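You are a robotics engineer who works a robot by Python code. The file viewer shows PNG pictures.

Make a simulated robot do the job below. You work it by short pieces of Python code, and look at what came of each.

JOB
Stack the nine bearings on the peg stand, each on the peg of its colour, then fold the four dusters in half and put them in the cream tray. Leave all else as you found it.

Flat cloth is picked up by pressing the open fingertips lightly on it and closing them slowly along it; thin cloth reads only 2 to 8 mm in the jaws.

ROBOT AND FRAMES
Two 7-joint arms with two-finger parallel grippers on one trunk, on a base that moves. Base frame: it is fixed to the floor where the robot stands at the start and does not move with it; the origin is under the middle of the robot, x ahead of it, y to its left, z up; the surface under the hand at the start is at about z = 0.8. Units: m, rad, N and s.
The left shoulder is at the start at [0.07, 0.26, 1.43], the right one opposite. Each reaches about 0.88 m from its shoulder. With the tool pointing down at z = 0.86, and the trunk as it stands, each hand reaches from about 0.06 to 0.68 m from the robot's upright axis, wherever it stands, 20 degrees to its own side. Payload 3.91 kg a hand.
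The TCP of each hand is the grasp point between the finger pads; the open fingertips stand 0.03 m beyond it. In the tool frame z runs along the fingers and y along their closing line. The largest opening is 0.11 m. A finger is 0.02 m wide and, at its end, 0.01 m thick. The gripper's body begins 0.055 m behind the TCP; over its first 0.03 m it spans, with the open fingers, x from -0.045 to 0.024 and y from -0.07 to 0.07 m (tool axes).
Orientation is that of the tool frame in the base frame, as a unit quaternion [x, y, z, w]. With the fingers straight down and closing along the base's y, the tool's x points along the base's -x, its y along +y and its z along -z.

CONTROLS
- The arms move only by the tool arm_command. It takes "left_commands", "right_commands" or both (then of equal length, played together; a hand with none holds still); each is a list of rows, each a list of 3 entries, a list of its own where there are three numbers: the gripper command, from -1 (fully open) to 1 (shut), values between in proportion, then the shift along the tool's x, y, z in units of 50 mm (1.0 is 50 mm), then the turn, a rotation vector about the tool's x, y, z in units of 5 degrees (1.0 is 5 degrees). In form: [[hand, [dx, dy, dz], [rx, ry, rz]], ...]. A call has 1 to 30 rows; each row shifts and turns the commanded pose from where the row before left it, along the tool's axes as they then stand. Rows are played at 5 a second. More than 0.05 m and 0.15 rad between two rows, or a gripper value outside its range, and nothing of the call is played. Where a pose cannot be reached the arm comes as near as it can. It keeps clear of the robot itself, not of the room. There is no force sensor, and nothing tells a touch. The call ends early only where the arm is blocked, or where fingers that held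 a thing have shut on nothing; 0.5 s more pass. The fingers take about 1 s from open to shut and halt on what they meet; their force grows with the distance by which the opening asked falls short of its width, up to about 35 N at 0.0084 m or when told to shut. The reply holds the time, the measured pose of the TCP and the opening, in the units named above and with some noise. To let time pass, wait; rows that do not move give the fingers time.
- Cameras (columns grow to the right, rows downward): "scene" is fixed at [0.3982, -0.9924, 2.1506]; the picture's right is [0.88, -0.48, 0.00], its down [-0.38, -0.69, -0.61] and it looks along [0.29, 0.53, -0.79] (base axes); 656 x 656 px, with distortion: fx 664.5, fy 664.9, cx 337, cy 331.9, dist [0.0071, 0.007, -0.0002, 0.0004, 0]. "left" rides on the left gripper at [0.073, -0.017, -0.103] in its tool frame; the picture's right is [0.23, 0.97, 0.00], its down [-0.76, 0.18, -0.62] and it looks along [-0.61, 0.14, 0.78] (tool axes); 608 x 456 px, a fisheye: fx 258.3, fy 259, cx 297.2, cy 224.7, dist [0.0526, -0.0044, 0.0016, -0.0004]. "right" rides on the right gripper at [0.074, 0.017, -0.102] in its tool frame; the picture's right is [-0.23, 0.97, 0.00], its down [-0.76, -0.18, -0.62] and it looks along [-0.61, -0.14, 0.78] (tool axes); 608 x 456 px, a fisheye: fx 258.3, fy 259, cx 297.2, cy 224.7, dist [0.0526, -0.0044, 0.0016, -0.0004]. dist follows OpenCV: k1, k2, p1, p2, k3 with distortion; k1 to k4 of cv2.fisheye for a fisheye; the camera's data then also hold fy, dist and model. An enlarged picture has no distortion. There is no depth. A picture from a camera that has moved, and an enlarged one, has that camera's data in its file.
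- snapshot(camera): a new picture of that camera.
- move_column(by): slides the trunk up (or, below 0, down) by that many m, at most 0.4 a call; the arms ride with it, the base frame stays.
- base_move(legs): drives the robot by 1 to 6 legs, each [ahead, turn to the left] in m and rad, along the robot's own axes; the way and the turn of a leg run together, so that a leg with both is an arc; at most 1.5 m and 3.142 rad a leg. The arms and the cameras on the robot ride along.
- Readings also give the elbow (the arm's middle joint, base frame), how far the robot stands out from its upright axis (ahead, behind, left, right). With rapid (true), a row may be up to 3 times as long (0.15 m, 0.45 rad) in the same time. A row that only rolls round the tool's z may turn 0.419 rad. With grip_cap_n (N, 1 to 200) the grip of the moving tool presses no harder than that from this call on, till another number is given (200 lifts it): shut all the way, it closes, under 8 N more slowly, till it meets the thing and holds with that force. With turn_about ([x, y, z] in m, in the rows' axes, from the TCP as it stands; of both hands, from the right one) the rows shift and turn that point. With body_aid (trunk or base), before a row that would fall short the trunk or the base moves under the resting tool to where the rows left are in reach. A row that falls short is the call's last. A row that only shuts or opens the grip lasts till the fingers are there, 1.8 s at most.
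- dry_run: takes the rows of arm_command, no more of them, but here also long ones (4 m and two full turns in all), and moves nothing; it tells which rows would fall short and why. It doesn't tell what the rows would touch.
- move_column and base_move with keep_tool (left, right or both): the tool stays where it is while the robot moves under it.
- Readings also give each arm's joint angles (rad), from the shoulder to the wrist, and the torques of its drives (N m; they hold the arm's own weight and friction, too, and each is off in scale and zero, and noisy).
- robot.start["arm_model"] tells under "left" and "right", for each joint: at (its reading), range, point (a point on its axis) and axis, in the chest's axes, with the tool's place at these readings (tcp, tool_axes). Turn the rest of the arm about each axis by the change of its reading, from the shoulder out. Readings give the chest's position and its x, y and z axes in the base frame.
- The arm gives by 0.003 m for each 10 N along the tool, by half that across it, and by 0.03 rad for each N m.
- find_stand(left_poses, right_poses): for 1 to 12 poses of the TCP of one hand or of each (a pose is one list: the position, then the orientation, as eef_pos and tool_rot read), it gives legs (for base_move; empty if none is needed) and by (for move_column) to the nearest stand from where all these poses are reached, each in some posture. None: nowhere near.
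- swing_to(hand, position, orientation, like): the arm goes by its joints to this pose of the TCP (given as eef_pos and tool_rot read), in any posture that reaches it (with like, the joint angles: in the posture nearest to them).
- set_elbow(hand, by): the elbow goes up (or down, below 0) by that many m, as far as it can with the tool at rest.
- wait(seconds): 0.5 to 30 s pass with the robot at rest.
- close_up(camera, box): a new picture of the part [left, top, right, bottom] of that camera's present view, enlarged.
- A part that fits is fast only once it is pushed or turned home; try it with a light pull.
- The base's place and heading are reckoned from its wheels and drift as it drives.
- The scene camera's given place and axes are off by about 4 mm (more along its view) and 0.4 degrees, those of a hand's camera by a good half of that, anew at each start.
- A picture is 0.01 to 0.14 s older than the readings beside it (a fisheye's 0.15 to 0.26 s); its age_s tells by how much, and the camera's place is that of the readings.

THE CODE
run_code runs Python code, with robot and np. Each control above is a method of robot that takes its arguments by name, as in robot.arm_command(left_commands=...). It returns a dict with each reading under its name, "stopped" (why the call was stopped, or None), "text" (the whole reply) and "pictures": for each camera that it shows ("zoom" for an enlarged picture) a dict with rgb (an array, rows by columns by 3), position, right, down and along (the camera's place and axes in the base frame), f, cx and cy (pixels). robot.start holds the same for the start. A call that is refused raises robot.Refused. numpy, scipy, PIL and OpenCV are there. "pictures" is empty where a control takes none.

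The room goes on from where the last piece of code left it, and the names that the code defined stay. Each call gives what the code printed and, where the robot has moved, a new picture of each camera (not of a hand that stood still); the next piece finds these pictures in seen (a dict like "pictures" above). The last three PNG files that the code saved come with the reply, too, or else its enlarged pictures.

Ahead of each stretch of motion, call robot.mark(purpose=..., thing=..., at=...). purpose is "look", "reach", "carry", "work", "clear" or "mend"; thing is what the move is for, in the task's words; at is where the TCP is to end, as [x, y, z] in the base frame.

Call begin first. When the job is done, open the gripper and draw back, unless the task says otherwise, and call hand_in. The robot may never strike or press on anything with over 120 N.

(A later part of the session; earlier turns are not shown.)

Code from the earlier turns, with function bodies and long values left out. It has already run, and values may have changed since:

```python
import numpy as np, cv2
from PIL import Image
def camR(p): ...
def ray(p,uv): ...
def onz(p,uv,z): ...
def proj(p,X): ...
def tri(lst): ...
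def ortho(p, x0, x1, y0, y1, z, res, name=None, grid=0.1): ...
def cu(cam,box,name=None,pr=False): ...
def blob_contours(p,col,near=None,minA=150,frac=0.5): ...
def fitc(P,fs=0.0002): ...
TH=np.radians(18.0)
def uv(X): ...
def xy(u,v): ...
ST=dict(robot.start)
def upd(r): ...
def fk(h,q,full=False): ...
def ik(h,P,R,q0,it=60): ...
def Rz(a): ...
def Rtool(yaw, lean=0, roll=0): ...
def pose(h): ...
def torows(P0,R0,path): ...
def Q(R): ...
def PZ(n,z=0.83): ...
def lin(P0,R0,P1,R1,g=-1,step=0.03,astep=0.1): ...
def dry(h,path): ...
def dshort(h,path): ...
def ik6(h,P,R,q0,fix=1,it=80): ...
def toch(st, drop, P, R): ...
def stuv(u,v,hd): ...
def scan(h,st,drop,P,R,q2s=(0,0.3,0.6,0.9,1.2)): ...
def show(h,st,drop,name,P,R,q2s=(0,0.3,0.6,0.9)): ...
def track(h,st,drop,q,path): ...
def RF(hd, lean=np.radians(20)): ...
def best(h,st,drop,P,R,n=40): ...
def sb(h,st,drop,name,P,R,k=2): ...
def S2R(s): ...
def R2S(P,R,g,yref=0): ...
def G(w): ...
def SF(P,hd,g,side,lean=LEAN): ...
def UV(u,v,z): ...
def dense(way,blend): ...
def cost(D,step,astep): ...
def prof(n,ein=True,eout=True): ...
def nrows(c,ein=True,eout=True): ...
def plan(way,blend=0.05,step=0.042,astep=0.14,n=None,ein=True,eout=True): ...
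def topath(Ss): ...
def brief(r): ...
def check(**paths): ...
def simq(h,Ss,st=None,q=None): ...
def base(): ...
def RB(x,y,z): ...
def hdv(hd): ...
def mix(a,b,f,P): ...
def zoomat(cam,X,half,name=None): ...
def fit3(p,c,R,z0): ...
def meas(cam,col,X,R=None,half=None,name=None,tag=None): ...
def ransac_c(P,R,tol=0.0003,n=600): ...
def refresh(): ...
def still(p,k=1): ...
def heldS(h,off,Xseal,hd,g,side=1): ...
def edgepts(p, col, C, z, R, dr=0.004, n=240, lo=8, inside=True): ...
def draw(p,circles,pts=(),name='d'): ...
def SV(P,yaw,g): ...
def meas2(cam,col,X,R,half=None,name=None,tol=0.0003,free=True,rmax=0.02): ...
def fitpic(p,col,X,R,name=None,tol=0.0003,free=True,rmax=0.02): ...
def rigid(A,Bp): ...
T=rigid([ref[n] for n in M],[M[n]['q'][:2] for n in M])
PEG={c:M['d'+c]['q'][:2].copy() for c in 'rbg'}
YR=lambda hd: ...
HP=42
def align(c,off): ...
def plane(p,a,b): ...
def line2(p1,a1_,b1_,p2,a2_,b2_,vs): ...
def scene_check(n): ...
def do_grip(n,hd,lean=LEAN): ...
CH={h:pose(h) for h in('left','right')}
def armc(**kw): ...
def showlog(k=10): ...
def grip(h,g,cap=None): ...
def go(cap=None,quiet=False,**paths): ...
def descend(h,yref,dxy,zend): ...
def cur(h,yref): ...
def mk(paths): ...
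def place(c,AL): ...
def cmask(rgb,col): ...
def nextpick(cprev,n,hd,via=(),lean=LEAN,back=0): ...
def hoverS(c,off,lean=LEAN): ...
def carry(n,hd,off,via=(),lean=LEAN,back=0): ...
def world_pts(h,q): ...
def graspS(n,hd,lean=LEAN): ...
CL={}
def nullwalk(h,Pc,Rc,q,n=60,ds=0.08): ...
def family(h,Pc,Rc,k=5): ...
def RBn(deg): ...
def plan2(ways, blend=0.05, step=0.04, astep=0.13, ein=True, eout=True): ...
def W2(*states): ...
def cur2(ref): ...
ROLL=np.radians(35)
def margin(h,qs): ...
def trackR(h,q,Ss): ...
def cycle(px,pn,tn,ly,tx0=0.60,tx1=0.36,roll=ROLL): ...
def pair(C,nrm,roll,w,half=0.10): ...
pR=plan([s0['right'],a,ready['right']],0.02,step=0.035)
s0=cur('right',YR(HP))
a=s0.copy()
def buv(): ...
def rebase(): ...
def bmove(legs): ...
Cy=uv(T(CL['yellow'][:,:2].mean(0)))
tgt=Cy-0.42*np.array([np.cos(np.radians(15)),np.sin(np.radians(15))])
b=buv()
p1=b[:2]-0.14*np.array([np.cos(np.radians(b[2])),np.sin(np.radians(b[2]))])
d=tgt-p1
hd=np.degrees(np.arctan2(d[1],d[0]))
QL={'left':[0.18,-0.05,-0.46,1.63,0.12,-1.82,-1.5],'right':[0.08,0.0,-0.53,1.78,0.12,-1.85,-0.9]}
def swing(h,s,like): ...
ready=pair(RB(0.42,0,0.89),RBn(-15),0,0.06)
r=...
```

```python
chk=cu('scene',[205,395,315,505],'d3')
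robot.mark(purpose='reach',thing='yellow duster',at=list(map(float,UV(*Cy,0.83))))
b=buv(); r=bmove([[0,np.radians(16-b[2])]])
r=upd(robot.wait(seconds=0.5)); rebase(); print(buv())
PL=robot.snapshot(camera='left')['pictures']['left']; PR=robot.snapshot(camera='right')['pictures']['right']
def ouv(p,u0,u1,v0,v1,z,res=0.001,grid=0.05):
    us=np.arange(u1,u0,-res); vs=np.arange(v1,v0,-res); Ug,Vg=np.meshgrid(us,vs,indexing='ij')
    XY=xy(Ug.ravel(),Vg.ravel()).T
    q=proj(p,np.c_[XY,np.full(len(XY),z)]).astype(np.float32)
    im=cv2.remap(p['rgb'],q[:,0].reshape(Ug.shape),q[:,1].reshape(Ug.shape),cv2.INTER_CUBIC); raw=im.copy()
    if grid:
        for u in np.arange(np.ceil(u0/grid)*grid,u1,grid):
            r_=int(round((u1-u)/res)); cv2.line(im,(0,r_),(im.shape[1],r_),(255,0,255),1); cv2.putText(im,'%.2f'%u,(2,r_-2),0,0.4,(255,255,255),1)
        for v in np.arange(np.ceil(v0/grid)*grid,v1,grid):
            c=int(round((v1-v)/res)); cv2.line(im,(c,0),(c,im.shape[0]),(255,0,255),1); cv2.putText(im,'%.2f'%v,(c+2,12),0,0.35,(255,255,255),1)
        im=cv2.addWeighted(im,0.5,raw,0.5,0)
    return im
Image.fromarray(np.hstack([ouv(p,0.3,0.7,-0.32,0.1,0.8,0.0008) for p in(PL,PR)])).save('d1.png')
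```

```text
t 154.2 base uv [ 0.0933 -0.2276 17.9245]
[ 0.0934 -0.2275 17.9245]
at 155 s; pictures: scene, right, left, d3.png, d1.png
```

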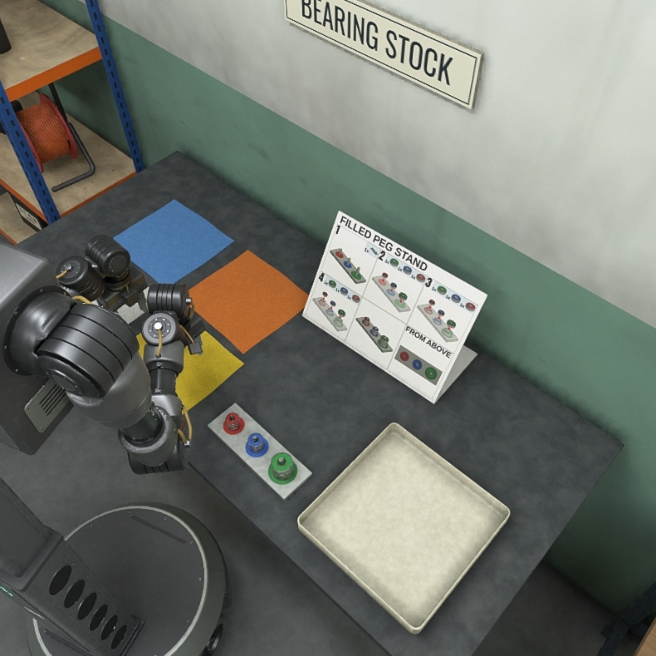

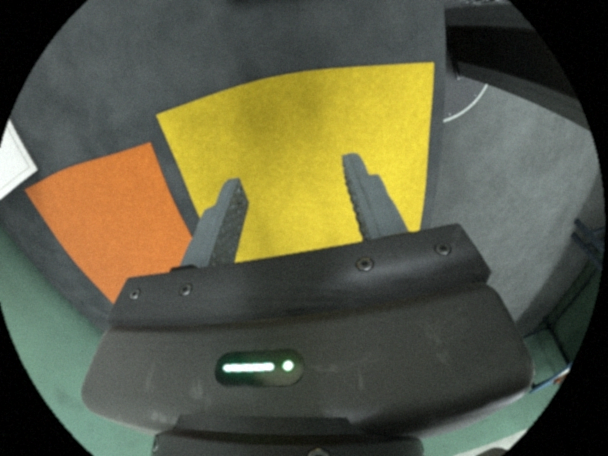

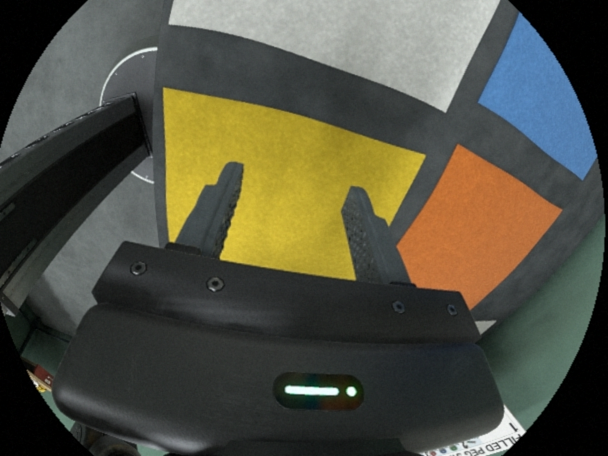

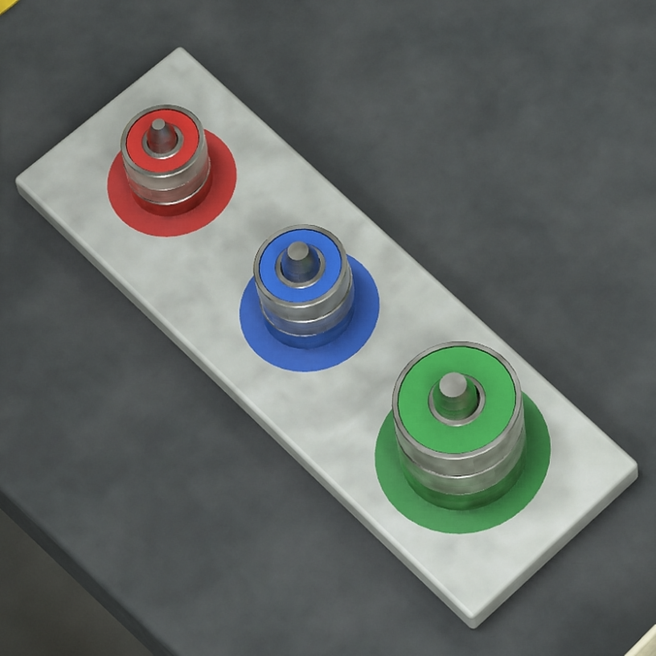

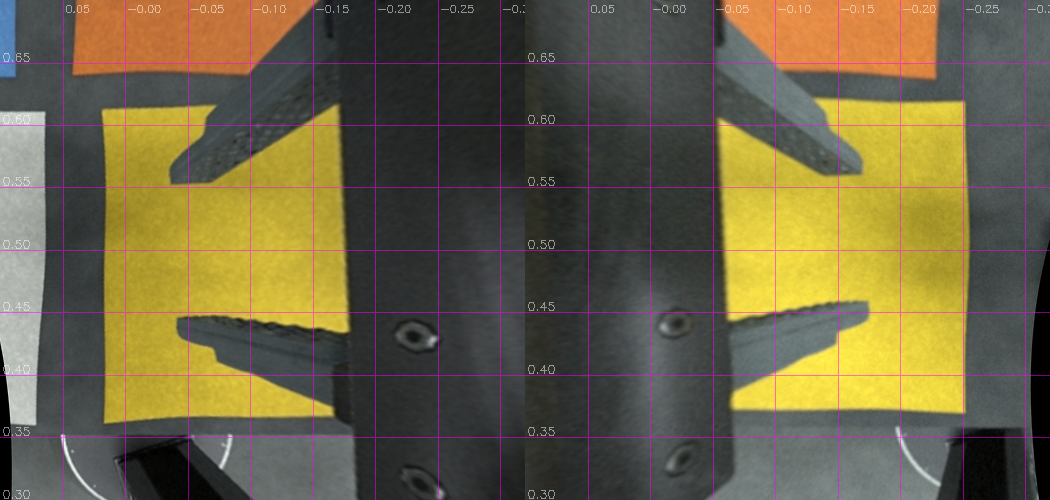

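```python
def corners(PL,PR,nl,fl,nr,fr,z=0.7995):
    bl=0.001*pose('left')[1][:,1]; br=0.0019*pose('right')[1][:,1]
    c={'nl':onz(PL,nl,z)+bl,'fl':onz(PL,fl,z)+bl,'nr':onz(PR,nr,z)+br,'fr':onz(PR,fr,z)+br}
    print({k:uv(v).round(4).tolist() for k,v in c.items()})
    ml=(c['nl']+c['fl'])/2; mr=(c['nr']+c['fr'])/2; C=(ml+mr)/2; l=(ml-mr); nrm=np.arctan2(l[1],l[0])-np.pi/2
    print('centre',uv(C),'len',np.linalg.norm(l),'depths',np.linalg.norm(c['nl']-c['fl']),np.linalg.norm(c['nr']-c['fr']),'nrm',np.degrees(nrm-TH))
    return C,nrm
C,nrm=corners(PL,PR,(163,87),(426,156),(434,62),(156,115))
C[:2]+=xy(0.001,0)   # the middle bows slightly outward
W0=0.06
def at(C,z): return np.r_[C[:2],z]
pin=pair(at(C,0.806),nrm,0,W0); s0=cur2(pin)
p=plan2(W2(s0,pair(at(C,0.84),nrm,0,W0),pin),0.03,step=0.025)
for z in (0.802,0.7995,0.798):
    e=pair(at(C,z),nrm,0,W0)
    for h in p: p[h]=np.vstack([p[h],e[h]])
# test the rest of the cycle in the same dry run
l1_=pair(at(C,0.86),nrm,0.15,W0); top=pair(RB(0.52,0,0.985),RBn(15),ROLL,W0)
q=plan2(W2(e,l1_,top),0.03)
for h in p: simq(h,np.vstack([p[h],q[h]]))
if check(left=np.vstack([p['left'],q['left']]),right=np.vstack([p['right'],q['right']])):
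    robot.mark(purpose='reach',thing='yellow duster',at=list(map(float,e['right'][:3])))
    tq={h:np.array(ST[h+'_joint torques']) for h in p}
    go(left=still(p['left'],1),right=still(p['right'],1))
    for h in p: print(h,'cmd',e[h][:3],tq[h],np.array(ST[h+'_joint torques']))
    showlog(2)
    cu('left',[190,120,410,290],'d1'); cu('right',[190,120,410,290],'d2')
```

```text
{'nl': [0.3628, 0.017], 'fl': [0.6152, 0.0176], 'nr': [0.3672, -0.2516], 'fr': [0.6173, -0.2507]}
centre [ 0.4906 -0.1169] len 0.26854613184533377 depths 0.25245964873072635 0.25004418477531676 nrm 0.6946280591256717
left maxerr 0.0001 
 min [ 0.13 -0.1  -1.4   1.31  0.1  -1.79 -1.51] 
 max [ 0.63  0.34 -0.46  1.92  0.41 -1.52 -0.36] 
 end [ 0.63  0.34 -1.4   1.92  0.41 -1.75 -0.36] elbow [ 0.29  0.36 -0.29]
right maxerr 0.0002 
 min [ 0.01 -0.01 -0.68  1.55 -0.1  -1.82 -1.26] 
 max [ 0.19  0.14 -0.44  1.88  0.16 -1.41 -0.79] 
 end [ 0.19  0.06 -0.44  1.87 -0.1  -1.41 -1.26] elbow [ 0.17 -0.27 -0.37]
19 rows: every row is in reach
t 157.0 stopped None []
left [0.4716 0.1353 0.8308] w 0.0598 q [ 0.187 -0.094 -0.452  1.314  0.084 -1.525 -1.492] el [0.17, 0.08, 1.066]
right [ 0.5352 -0.0541  0.8315] w 0.0605 q [ 0.024 -0.014 -0.461  1.545  0.096 -1.571 -0.916] el [0.384, -0.323, 1.052]
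base [0.1591, -0.1876, 0.627] chest [0.1557, -0.1901, 1.4293]
left cmd [0.4716 0.1354 0.828 ] [12.82 -4.87  1.17  7.61 -0.24  0.17 -0.11] [10.35 -5.39  0.89  5.28 -0.28  0.49 -0.13]
right cmd [ 0.5358 -0.054   0.828 ] [ 8.41 -4.98 -0.69  5.72 -0.05  0.07 -0.19] [ 5.22 -4.25 -1.59  3.85 -0.11  0.21 -0.18]
left 10 chain [-0.  -0.1  2.8] [ 2.8  0.5 -2.5] | fresh [-0.  -0.1  2.8] [ 2.8  0.5 -2.5]
right 10 chain [-0.6 -0.1  3.5] [1.2 1.6 4.7] | fresh [-0.6 -0.1  3.5] [1.2 1.6 4.7]
at 157 s; pictures: scene, right, left, d1.png, d2.png
```

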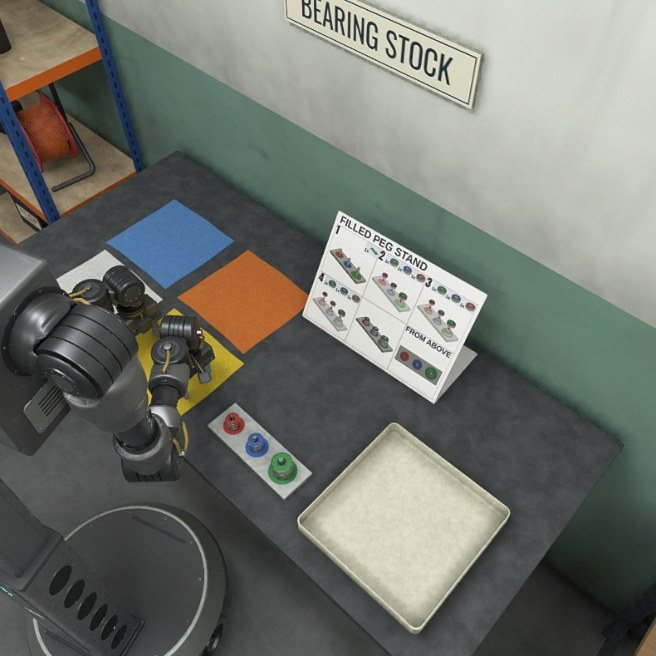

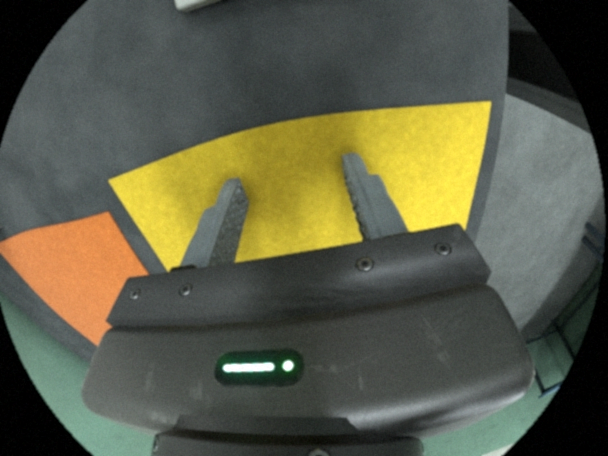

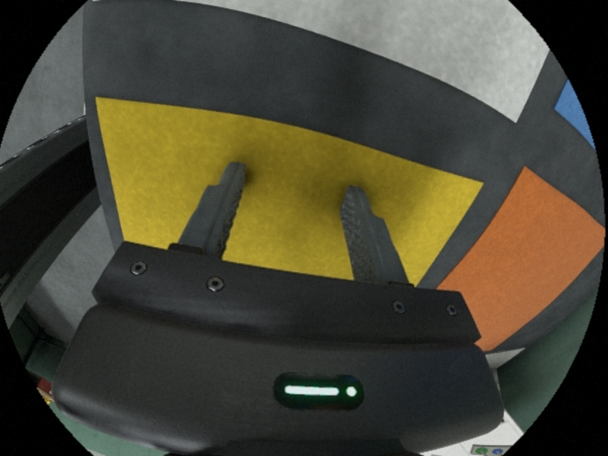

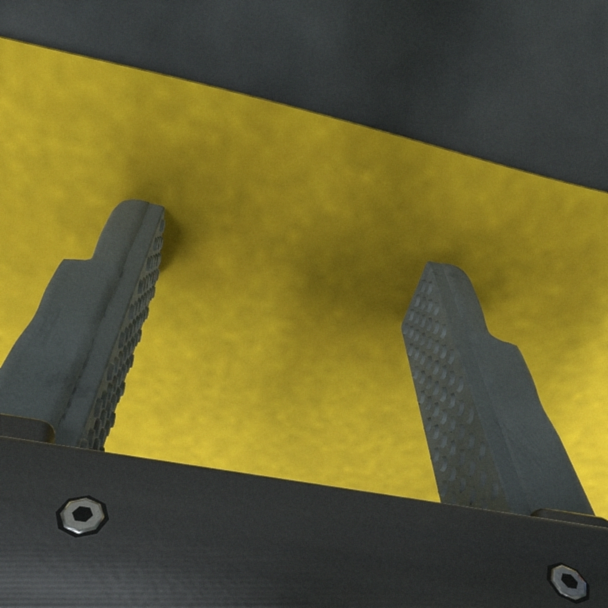

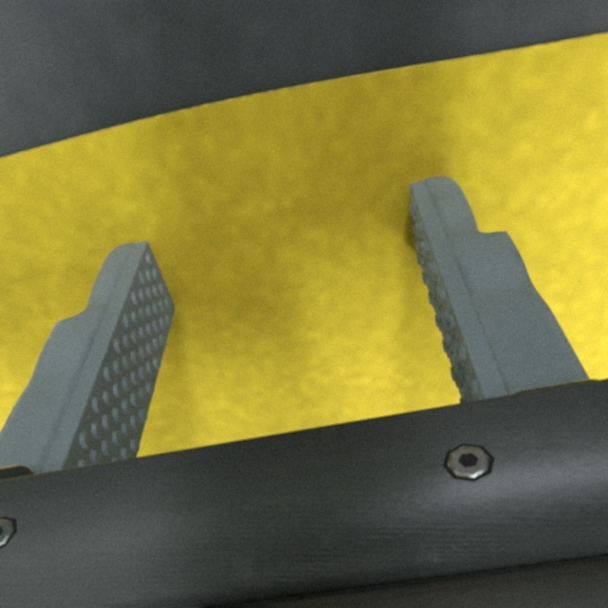

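```python
def pinch(C,nrm,z,w0=W0,half=0.10):
    ws=list(np.arange(w0-0.006,0.011,-0.006))+[0.004,0.0,0.0]
    P={h:np.array([pair(at(C,z),nrm,0,w,half)[h] for w in ws]) for h in('left','right')}
    return go(**P)
robot.mark(purpose='work',thing='yellow duster',at=list(map(float,e['right'][:3])))
r=pinch(C,nrm,0.7988); showlog(2)
cu('left',[150,70,450,300],'d1'); cu('right',[150,70,450,300],'d2')
```

```text
t: 158.3
left_eef_pos: [0.4722, 0.1359, 0.831]
left_tool_rot: [0.584, 0.812, 0.0, -0.002]
left_grip_width: 0.0525
left_joint angles: [0.187, -0.093, -0.452, 1.319, 0.084, -1.529, -1.491]
left_joint torques: [11.72, -5.25, 0.74, 6.64, -0.2, 0.36, -0.05]
left_elbow: [0.17, 0.08, 1.065]
right_eef_pos: [0.5353, -0.0533, 0.8317]
right_tool_rot: [0.813, -0.583, 0.0, 0.0]
right_grip_width: 0.0534
right_joint angles: [0.024, -0.012, -0.466, 1.546, 0.098, -1.576, -0.909]
right_joint torques: [7.13, -5.08, -0.82, 5.39, 0.01, 0.31, -0.21]
right_elbow: [0.385, -0.323, 1.052]
left joints allow a turn about the tool's z of: [4.189, -0.873]
right joints allow a turn about the tool's z of: [2.443, -4.712]
trunk travel left (down, up): [-0.939, 0.001]
robot x, y, heading: [0.1591, -0.1875, 0.627]
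stands out: [0.51, 0.28, 0.32, 0.32]
chest position: [0.157, -0.1894, 1.4289]
chest axes: [[0.8132, 0.582, 0.0], [-0.582, 0.8132, 0.0001], [0.0, -0.0001, 1.0]]
stopped in row 1 (left hand): the held thing left the tool; the commanded pose is now the measured one
t 158.3 stopped stopped in row 1 (left hand): the held thing left the tool; the commanded pose is now the measured one []
left [0.4722 0.1359 0.831 ] w 0.0525 q [ 0.187 -0.093 -0.452  1.319  0.084 -1.529 -1.491] el [0.17, 0.08, 1.065]
right [ 0.5353 -0.0533  0.8317] w 0.0534 q [ 0.024 -0.012 -0.466  1.546  0.098 -1.576 -0.909] el [0.385, -0.323, 1.052]
base [0.1591, -0.1875, 0.627] chest [0.157, -0.1894, 1.4289]
left 11 chain [0.6 0.5 2.2] [ 2.3  3.2 -2.5] | fresh [ 0.6  0.6 -0.6] [-0.5  2.8  0. ]
right 11 chain [-0.5  0.7  2.9] [-0.   0.   0.3] | fresh [ 0.1  0.8 -0.6] [-1.2 -1.6 -4.4]
at 158 s; pictures: scene, right, left, d1.png, d2.png
```

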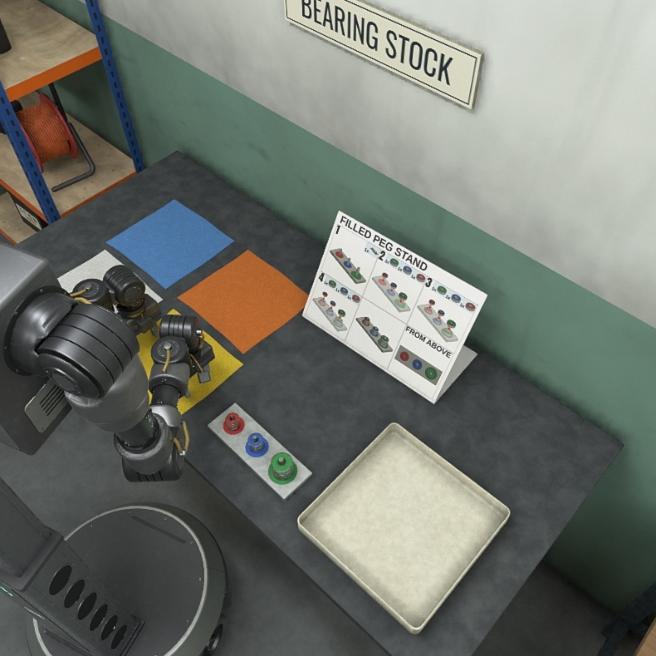

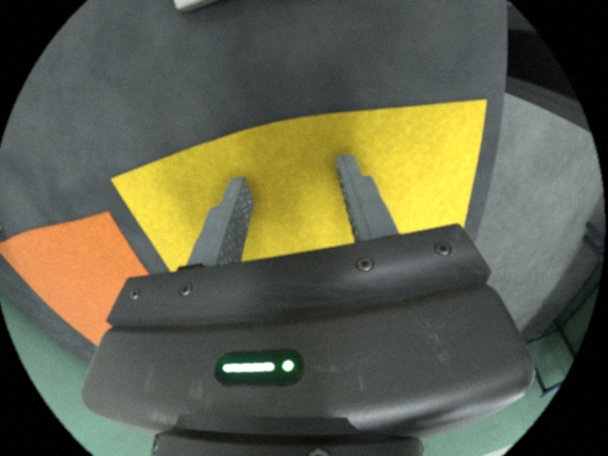

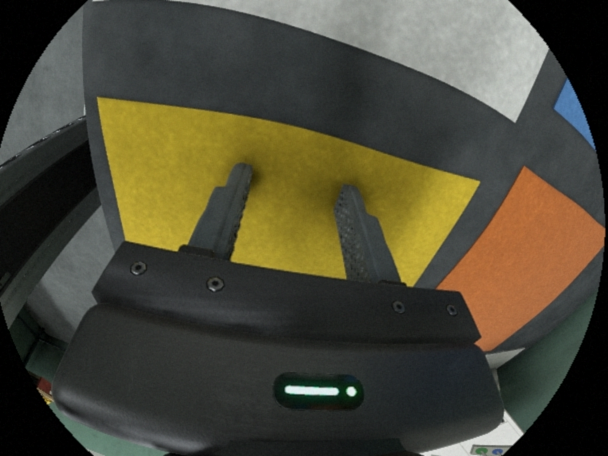

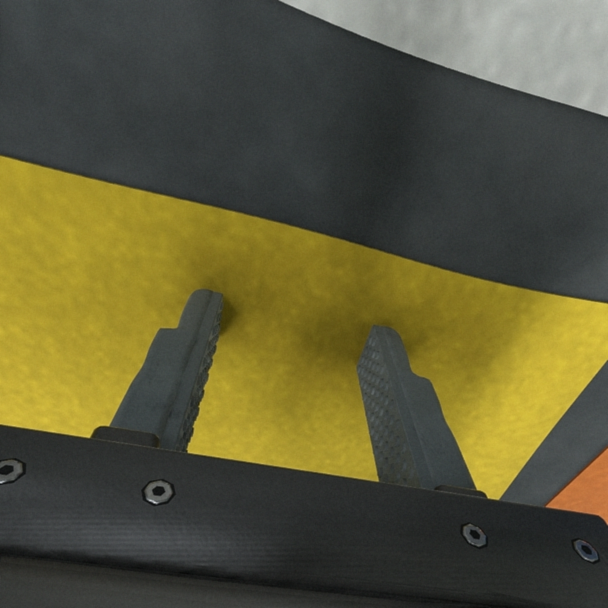

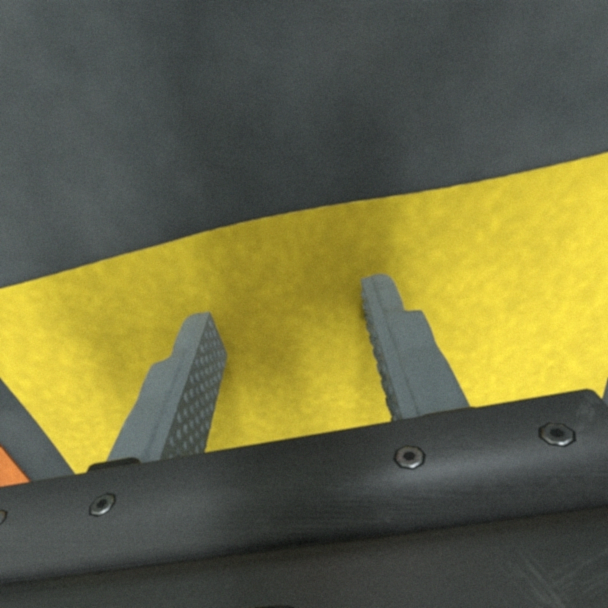

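```python
_armc=armc
def armc(**kw):
    r=_armc(**kw)
    if r['stopped'] and 'measured one' in r['stopped']: rebase()
    return r
rebase()
def pinch(C,nrm,z,ws,half=0.10):
    P={h:np.array([pair(at(C,z),nrm,0,w,half)[h] for w in ws]) for h in('left','right')}
    return go(**P)
robot.mark(purpose='work',thing='yellow duster',at=list(map(float,e['right'][:3])))
r=pinch(C,nrm,0.799,[0.052,0.046,0.040,0.034,0.028,0.022,0.016,0.010,0.0,0.0]); showlog(2)
_=cu('left',[150,70,450,300],'d1'); _=cu('right',[150,70,450,300],'d2')
```

```text
t 166.4 stopped None []
left [0.4712 0.1345 0.8307] w 0.0093 q [ 0.183 -0.093 -0.454  1.323  0.084 -1.525 -1.487] el [0.169, 0.079, 1.065]
right [ 0.5361 -0.0534  0.8316] w 0.0029 q [ 0.023 -0.016 -0.454  1.546  0.093 -1.569 -0.918] el [0.384, -0.323, 1.052]
base [0.1591, -0.1875, 0.627] chest [0.156, -0.1896, 1.4291]
left 10 chain [-0.4 -0.9  1.7] [ 3.2 -2.3  0.3] | fresh [-0.4 -0.9  1.7] [ 3.2 -2.3  0.3]
right 10 chain [0.3 0.6 2.6] [5.6 0.9 4.7] | fresh [0.3 0.6 2.6] [5.6 0.9 4.7]
at 166 s; pictures: scene, right, left, d1.png, d2.png
```

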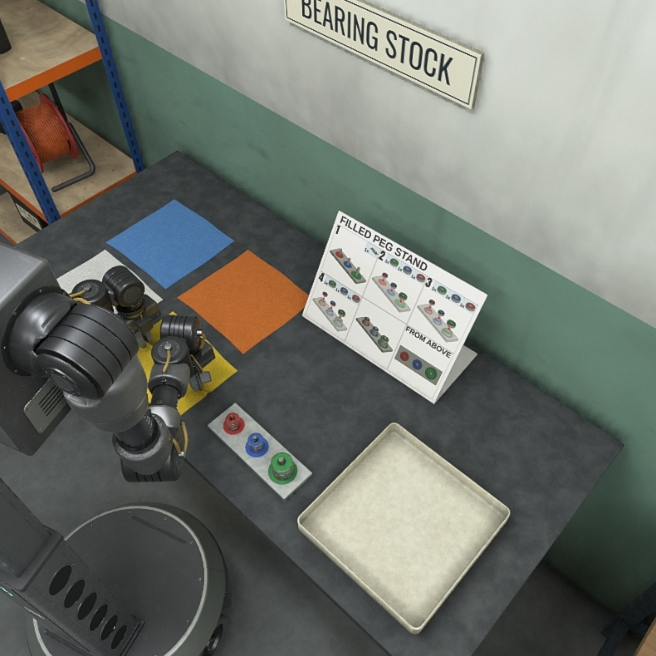

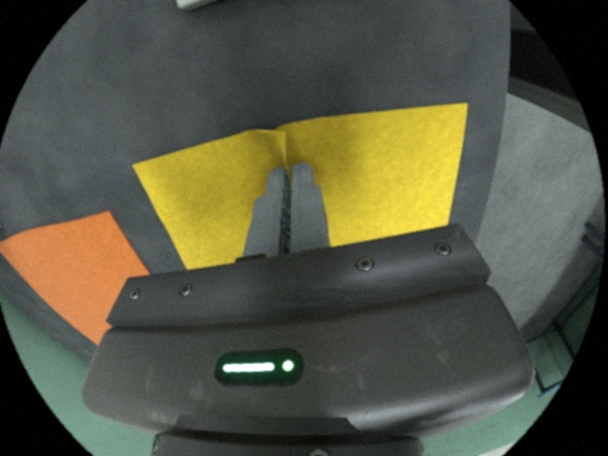

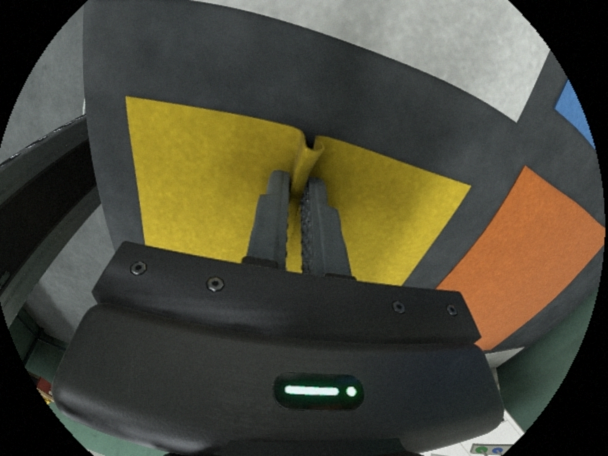

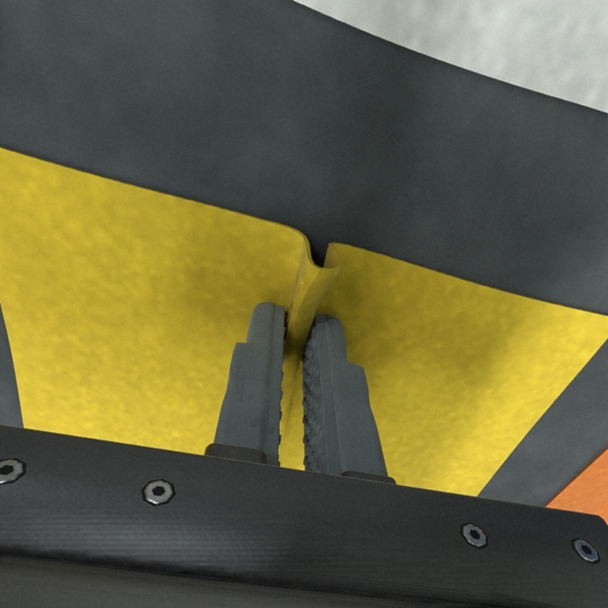

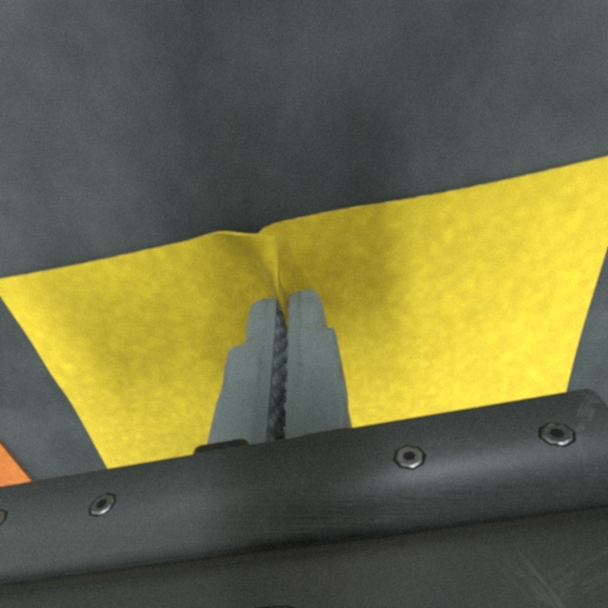

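```python
PL=seen['left']; PR=seen['right']
corners(PL,PR,(125,96),(471,186),(468,103),(133,165)); print('tcp',uv(pose('left')[0]),uv(pose('right')[0]))
def lift(C,nrm,tn=15,x=0.52,z=0.985,half=0.10):
    e0=pair(at(C,0.80),nrm,0,0,half); s0=cur2(e0)
    a=pair(at(C,0.83),nrm,0.03,0,half); b=pair(at(C,0.90),nrm,ROLL*0.55,0,half); top=pair(RB(x,0,z),RBn(tn),ROLL,0,half)
    for h in top:
        for s in(a,b,top): s[h][3]=s0[h][3]+(s[h][3]-s0[h][3]+np.pi)%(2*np.pi)-np.pi
    return plan2(W2(s0,a,b,top),0.04,step=0.018,astep=0.07)
p=lift(C,nrm)
for h in p: simq(h,p[h])
if check(**p):
    robot.mark(purpose='work',thing='yellow duster',at=list(map(float,p['right'][-1,:3])))
    go(left=still(p['left'],2),right=still(p['right'],2))
    _=cu('scene',[90,230,330,470],'d1')
```

```text
{'nl': [0.385, 0.0179], 'fl': [0.6045, 0.0125], 'nr': [0.3857, -0.2512], 'fr': [0.5897, -0.255]}
centre [ 0.4912 -0.1189] len 0.268385145044446 depths 0.21953983757182038 0.20404789613965424 nrm -1.4919208378348363
tcp [ 0.4897 -0.0177] [ 0.4934 -0.2165]
left maxerr 0.0001 
 min [ 0.08 -0.09 -1.37  1.35  0.08 -1.75 -1.49] 
 max [ 0.62  0.34 -0.46  1.92  0.37 -1.54 -0.34] 
 end [ 0.62  0.34 -1.37  1.92  0.37 -1.75 -0.34] elbow [ 0.29  0.36 -0.29]
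right maxerr 0.0001 
 min [ 0.01  0.   -0.97  1.58 -0.14 -1.67 -1.22] 
 max [ 0.2   0.31 -0.44  1.96  0.17 -1.41 -0.48] 
 end [ 0.19  0.07 -0.44  1.87 -0.14 -1.41 -1.22] elbow [ 0.17 -0.27 -0.37]
18 rows: every row is in reach
t 170.5 stopped None []
left [0.4921 0.1667 1.0085] w 0.0026 q [ 0.625  0.347 -1.379  1.92   0.382 -1.744 -0.353] el [0.183, 0.272, 1.136]
right [0.6469 0.0414 1.0084] w 0.0026 q [ 0.201  0.066 -0.438  1.857 -0.188 -1.408 -1.18 ] el [0.456, -0.31, 1.064]
base [0.1591, -0.1875, 0.627] chest [0.1575, -0.1893, 1.4289]
at 171 s; pictures: scene, right, left, d1.png
```

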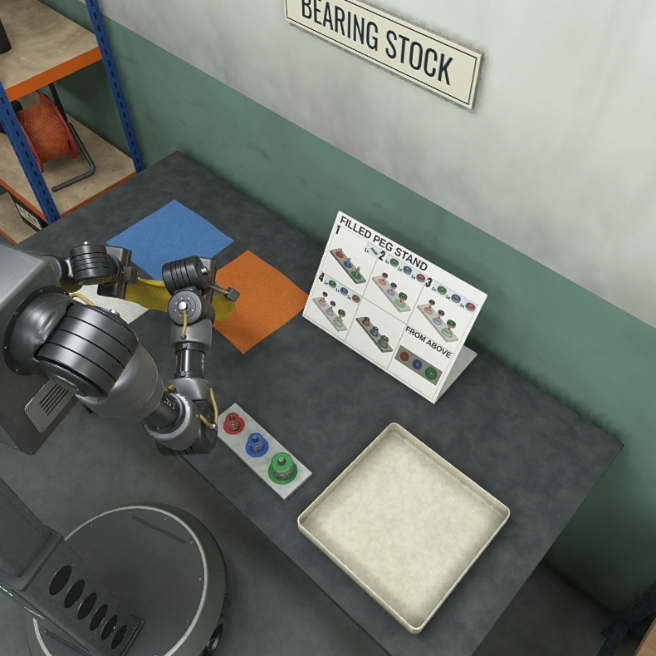

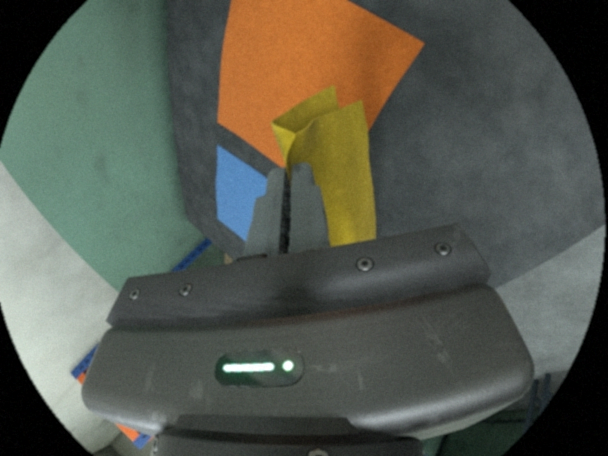

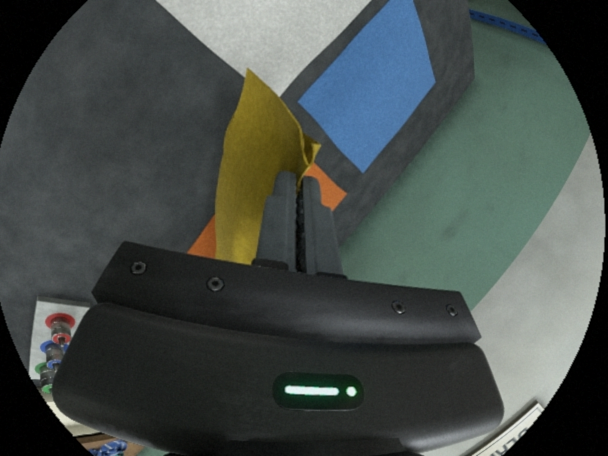

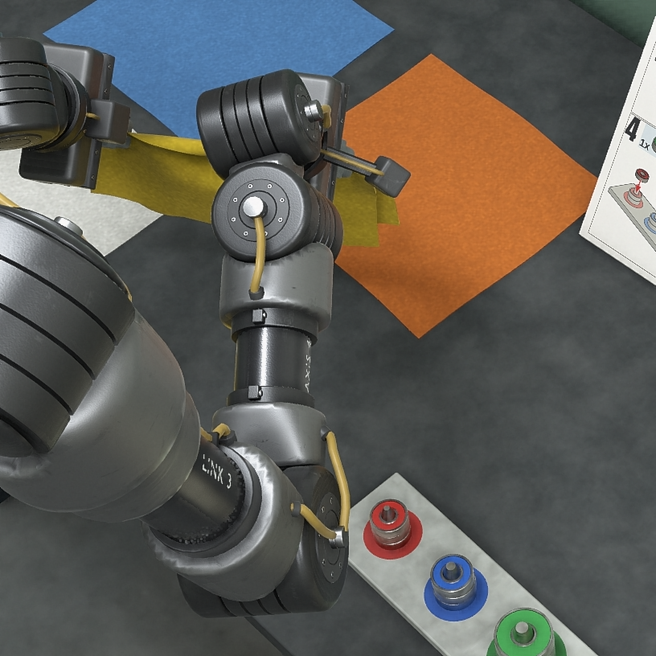

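```python
sz=cu('scene',[90,230,330,470]); sr=cu('right',[240,60,400,220],'d1'); sl=cu('left',[190,50,350,210],'d2')
PR=seen['right']
off3=np.r_[uv(np.array([0.006,0.010])),0]
for a_,b_ in[((333,86),(399,223)),((360,100),(378,247))]:
    q=dict(sz); q['position']=sz['position']+np.r_[xy(0.017,0.007),0]
    X,e_=tri([(PR,a_),(q,b_)]); P,R=pose('right'); print(X,e_,'rel tip',X-(P+0.03*R[:,2]))
```

```text
[0.6982 0.0529 0.8786] [0.002224159562577446, 0.002224159562577324] rel tip [ 0.0404 -0.0018 -0.1051]
[0.6761 0.0596 0.8483] [0.0018372033853152584, 0.001837203385315006] rel tip [ 0.0183  0.0049 -0.1355]
at 171 s; pictures: d1.png, d2.png
```

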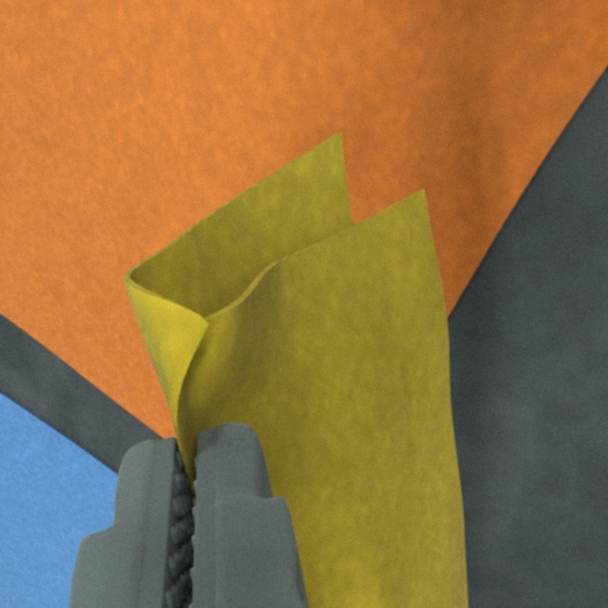

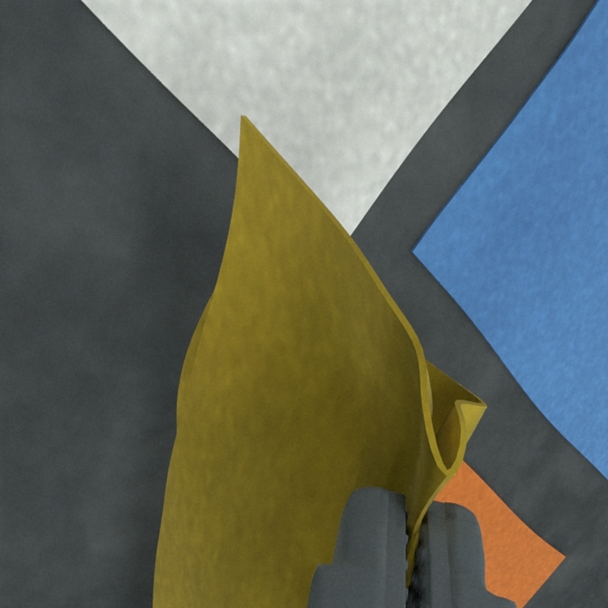

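```python
def wrap(a_): return (a_+180)%360-180
def trip(tgt,hd_end,reverse):
    b=buv(); d=np.array(tgt)-b[:2]; L=np.linalg.norm(d); hd=np.degrees(np.arctan2(d[1],d[0]))
    if reverse: hd=wrap(hd+180)
    t1=wrap(hd-b[2]); t2=wrap(hd_end-hd); c=lambda t:np.radians(t+np.sign(t)*1.0)
    legs=[[0,c(t1)],[(-1 if reverse else 1)*(L+0.008),0],[0,c(t2)]]; print('via heading',hd,legs)
    r=bmove(legs); return r
TC=np.array([0.572,-0.793]); TS=TC-0.48*np.array([np.cos(np.radians(15)),-np.sin(np.radians(15))])
robot.mark(purpose='carry',thing='yellow duster',at=list(map(float,UV(*TC,0.84))))
r=trip(TS,-15,True)
r=upd(robot.wait(seconds=0.6)); rebase(); brief(r); print(buv(),TS)
PL=robot.snapshot(camera='left')['pictures']['left']; PR=robot.snapshot(camera='right')['pictures']['right']
Image.fromarray(np.hstack([ouv(p,0.35,0.8,-1.02,-0.56,0.838,0.0008) for p in(PL,PR)])).save('d1.png')
```

```text
via heading 91.94467452718413 [[0, np.float64(1.3093498580528466)], [np.float64(-0.4495334543167666), 0], [0, np.float64(-1.8839899804930165)]]
t 181.7 base uv [  0.1092  -0.6673 -13.932 ]
t 182.3 stopped None []
left [ 0.7813 -0.4722  1.0084] w 0.0026 q [ 0.623  0.347 -1.374  1.922  0.379 -1.744 -0.354] el [0.571, -0.222, 1.135]
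right [ 0.8489 -0.6604  1.0091] w 0.0026 q [ 0.201  0.063 -0.433  1.857 -0.194 -1.41  -1.18 ] el [0.503, -0.859, 1.064]
base [0.3101, -0.6009, 0.071] chest [0.3103, -0.602, 1.4289]
[  0.1092  -0.6673 -13.932 ] [ 0.1084 -0.6688]
at 183 s; pictures: scene, right, left, d1.png
```

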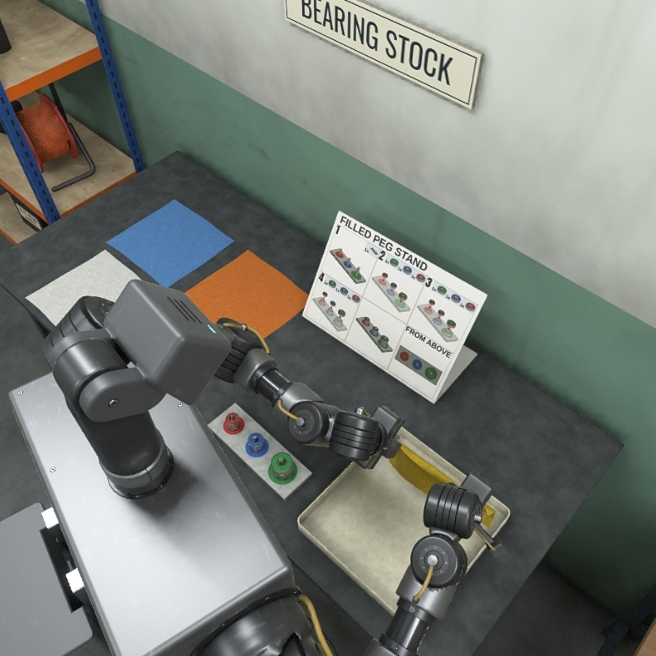

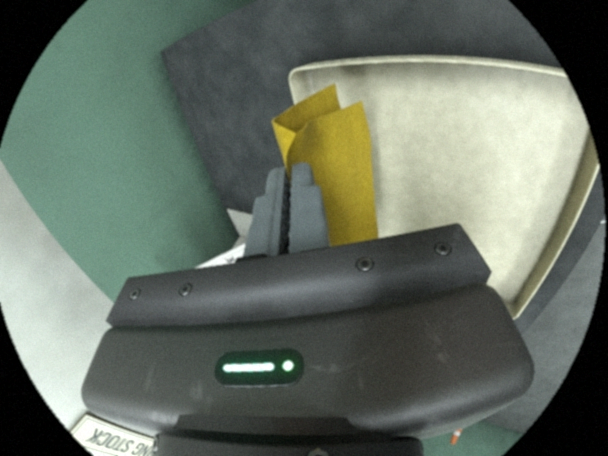

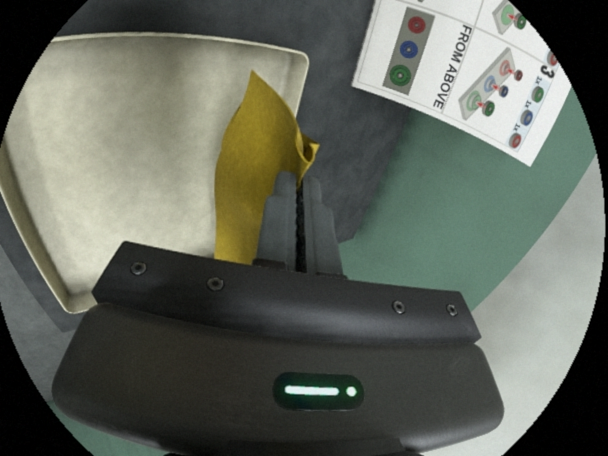

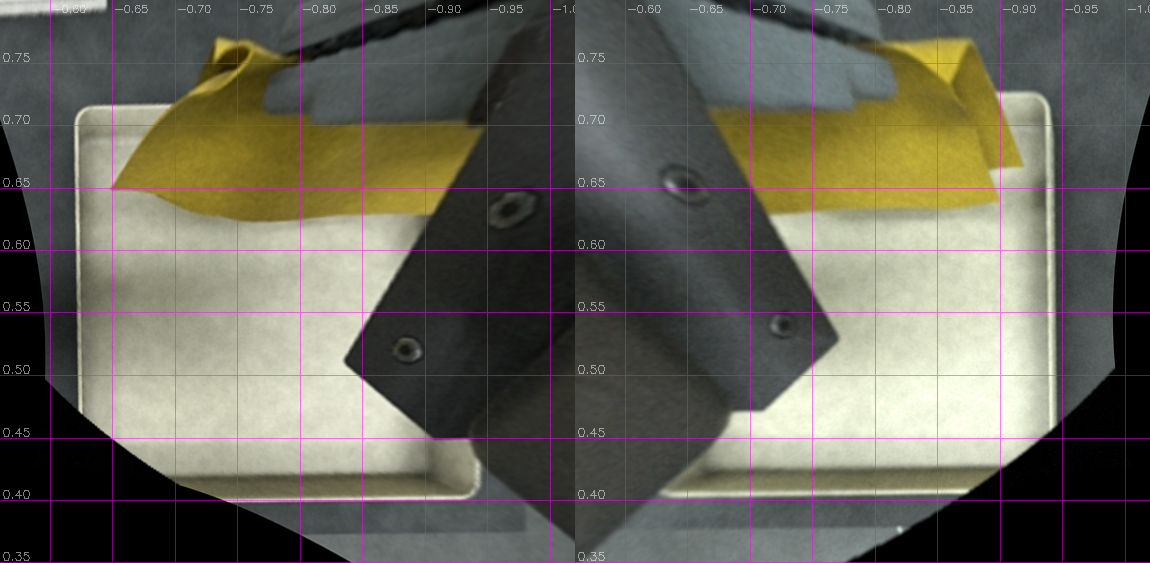

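```python
def laypath(TCo,tn,uend,zf,pts,rolls,half=0.10):
    # pts: (distance beyond the end point along the normal, height over zf)
    nr=TH+np.radians(tn); n=np.array([np.cos(nr),np.sin(nr)]); E=xy(*TCo)+uend*n
    Ws=[pair(np.r_[E+d*n,zf+z],nr,np.radians(r_),0,half) for (d,z),r_ in zip(pts,rolls)]
    s0=cur2(Ws[0])
    return s0,Ws
TCo=(0.562,-0.783); TN=0.9
s0,Ws=laypath(TCo,TN,-0.103,0.802,[(0.152,0.135),(0.117,0.098),(0.062,0.06),(0.018,0.024),(0,0.011)],[35,35,30,23,20])
p=plan2(W2(s0,*Ws),0.03,step=0.014,astep=0.06)
for h in p: simq(h,p[h])
if check(**p):
    robot.mark(purpose='carry',thing='yellow duster',at=list(map(float,p['right'][-1,:3])))
    go(left=still(p['left'],2),right=still(p['right'],2)); showlog(2)
    _=cu('scene',[290,415,520,645],'d1')
```

```text
left maxerr 0.0002 
 min [ 0.28  0.28 -1.63  1.7   0.36 -1.73 -0.35] 
 max [ 0.62  0.36 -1.38  1.91  0.42 -1.49 -0.14] 
 end [ 0.28  0.28 -1.42  1.7   0.36 -1.49 -0.27] elbow [ 0.18  0.34 -0.36]
right maxerr 0.0002 
 min [-0.05  0.07 -0.72  1.74 -0.19 -1.39 -1.17] 
 max [ 0.2   0.27 -0.45  1.84  0.04 -1.18 -1.06] 
 end [-0.05  0.25 -0.64  1.74 -0.08 -1.23 -1.06] elbow [ 0.08 -0.34 -0.37]
19 rows: every row is in reach
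t 187.0 stopped None []
left [ 0.6372 -0.5129  0.8417] w 0.0026 q [ 0.286  0.288 -1.421  1.7    0.333 -1.487 -0.234] el [0.464, -0.252, 1.074]
right [ 0.7008 -0.702   0.8416] w 0.0026 q [-0.047  0.257 -0.651  1.747 -0.073 -1.229 -1.052] el [0.412, -0.933, 1.057]
base [0.3101, -0.6009, 0.071] chest [0.3101, -0.6021, 1.4286]
left 21 chain [0.3 0.2 0.5] [ 0.9 -5.4 -2.3] | fresh [0.3 0.2 0.5] [ 0.9 -5.4 -2.3]
right 21 chain [-0.9  0.3  0.4] [ 3.8 -3.5  3.9] | fresh [-0.9  0.3  0.4] [ 3.8 -3.5  3.9]
at 187 s; pictures: scene, right, left, d1.png
```

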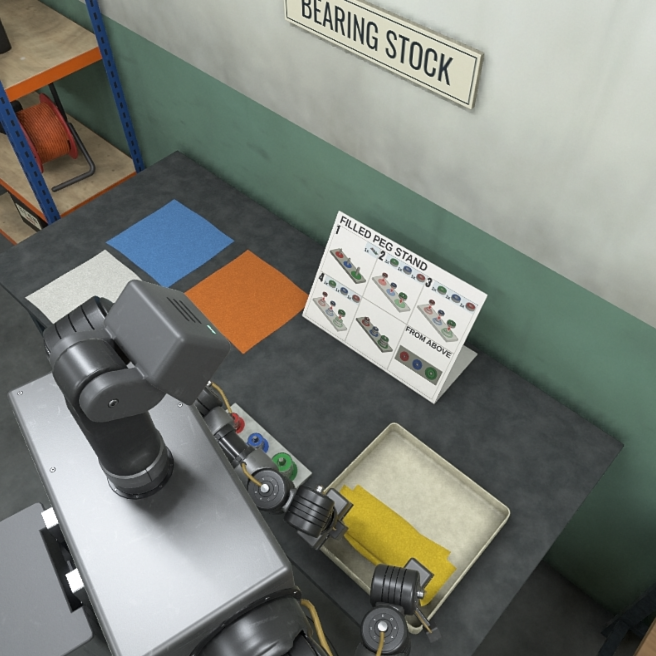

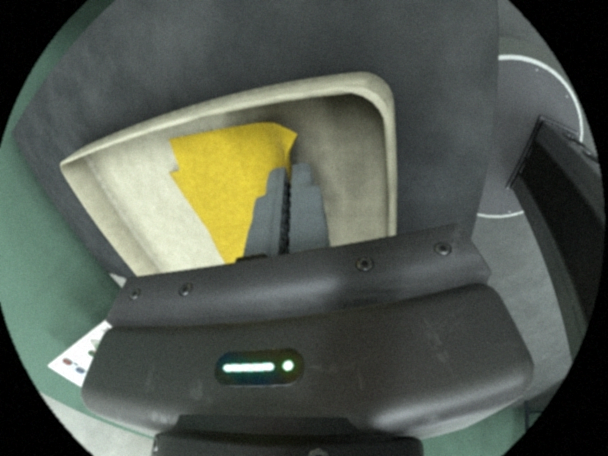

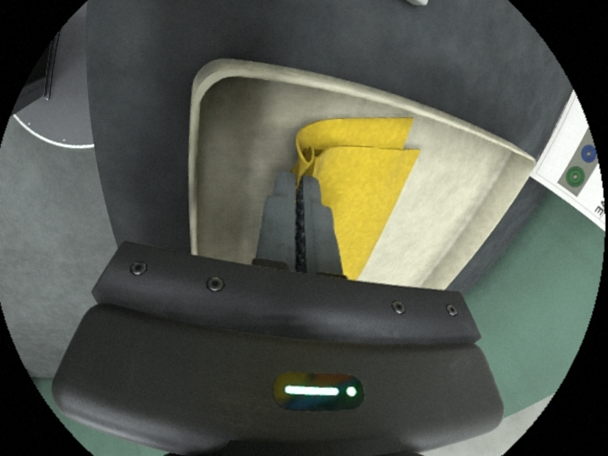

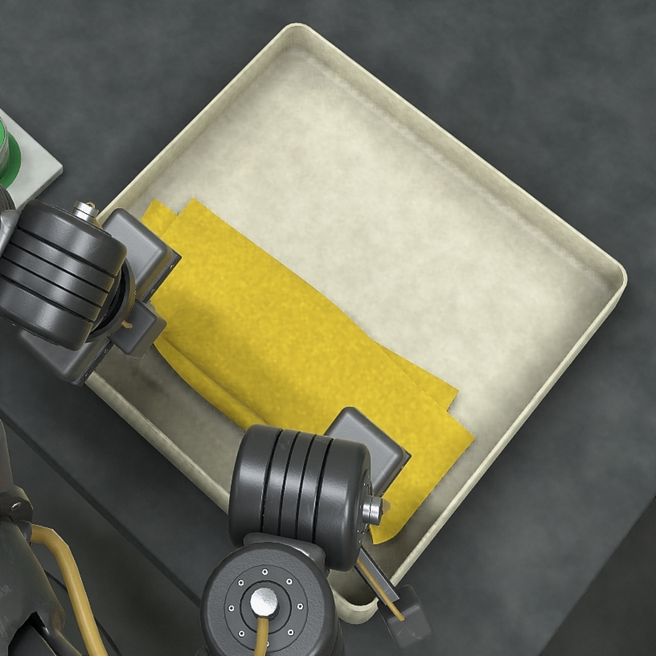

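```python
PL=seen['left']; PR=seen['right']
Image.fromarray(np.hstack([ouv(p,0.38,0.66,-0.98,-0.58,0.806,0.0007) for p in(PL,PR)])).save('d1.png')
sl=cu('left',[260,90,440,230],'d2'); sr=cu('right',[150,100,330,230],'d3')
print('left corners',uv(onz(PL,[(413,118),(419,149)],0.805)),'right',uv(onz(PR,[(169,140),(169,173)],0.805)))
sz=cu('scene',[290,415,520,645])
print('scene',uv(onz(sz,[(154,198),(193,197),(459,391),(476,439)],0.805)))
```

```text
left corners [[ 0.5333 -0.6323]
 [ 0.5534 -0.6532]] right [[ 0.5596 -0.9208]
 [ 0.5783 -0.8928]]
scene [[ 0.5332 -0.6548]
 [ 0.5542 -0.6759]
 [ 0.5738 -0.914 ]
 [ 0.5548 -0.9433]]
at 187 s; pictures: d1.png, d2.png, d3.png
```

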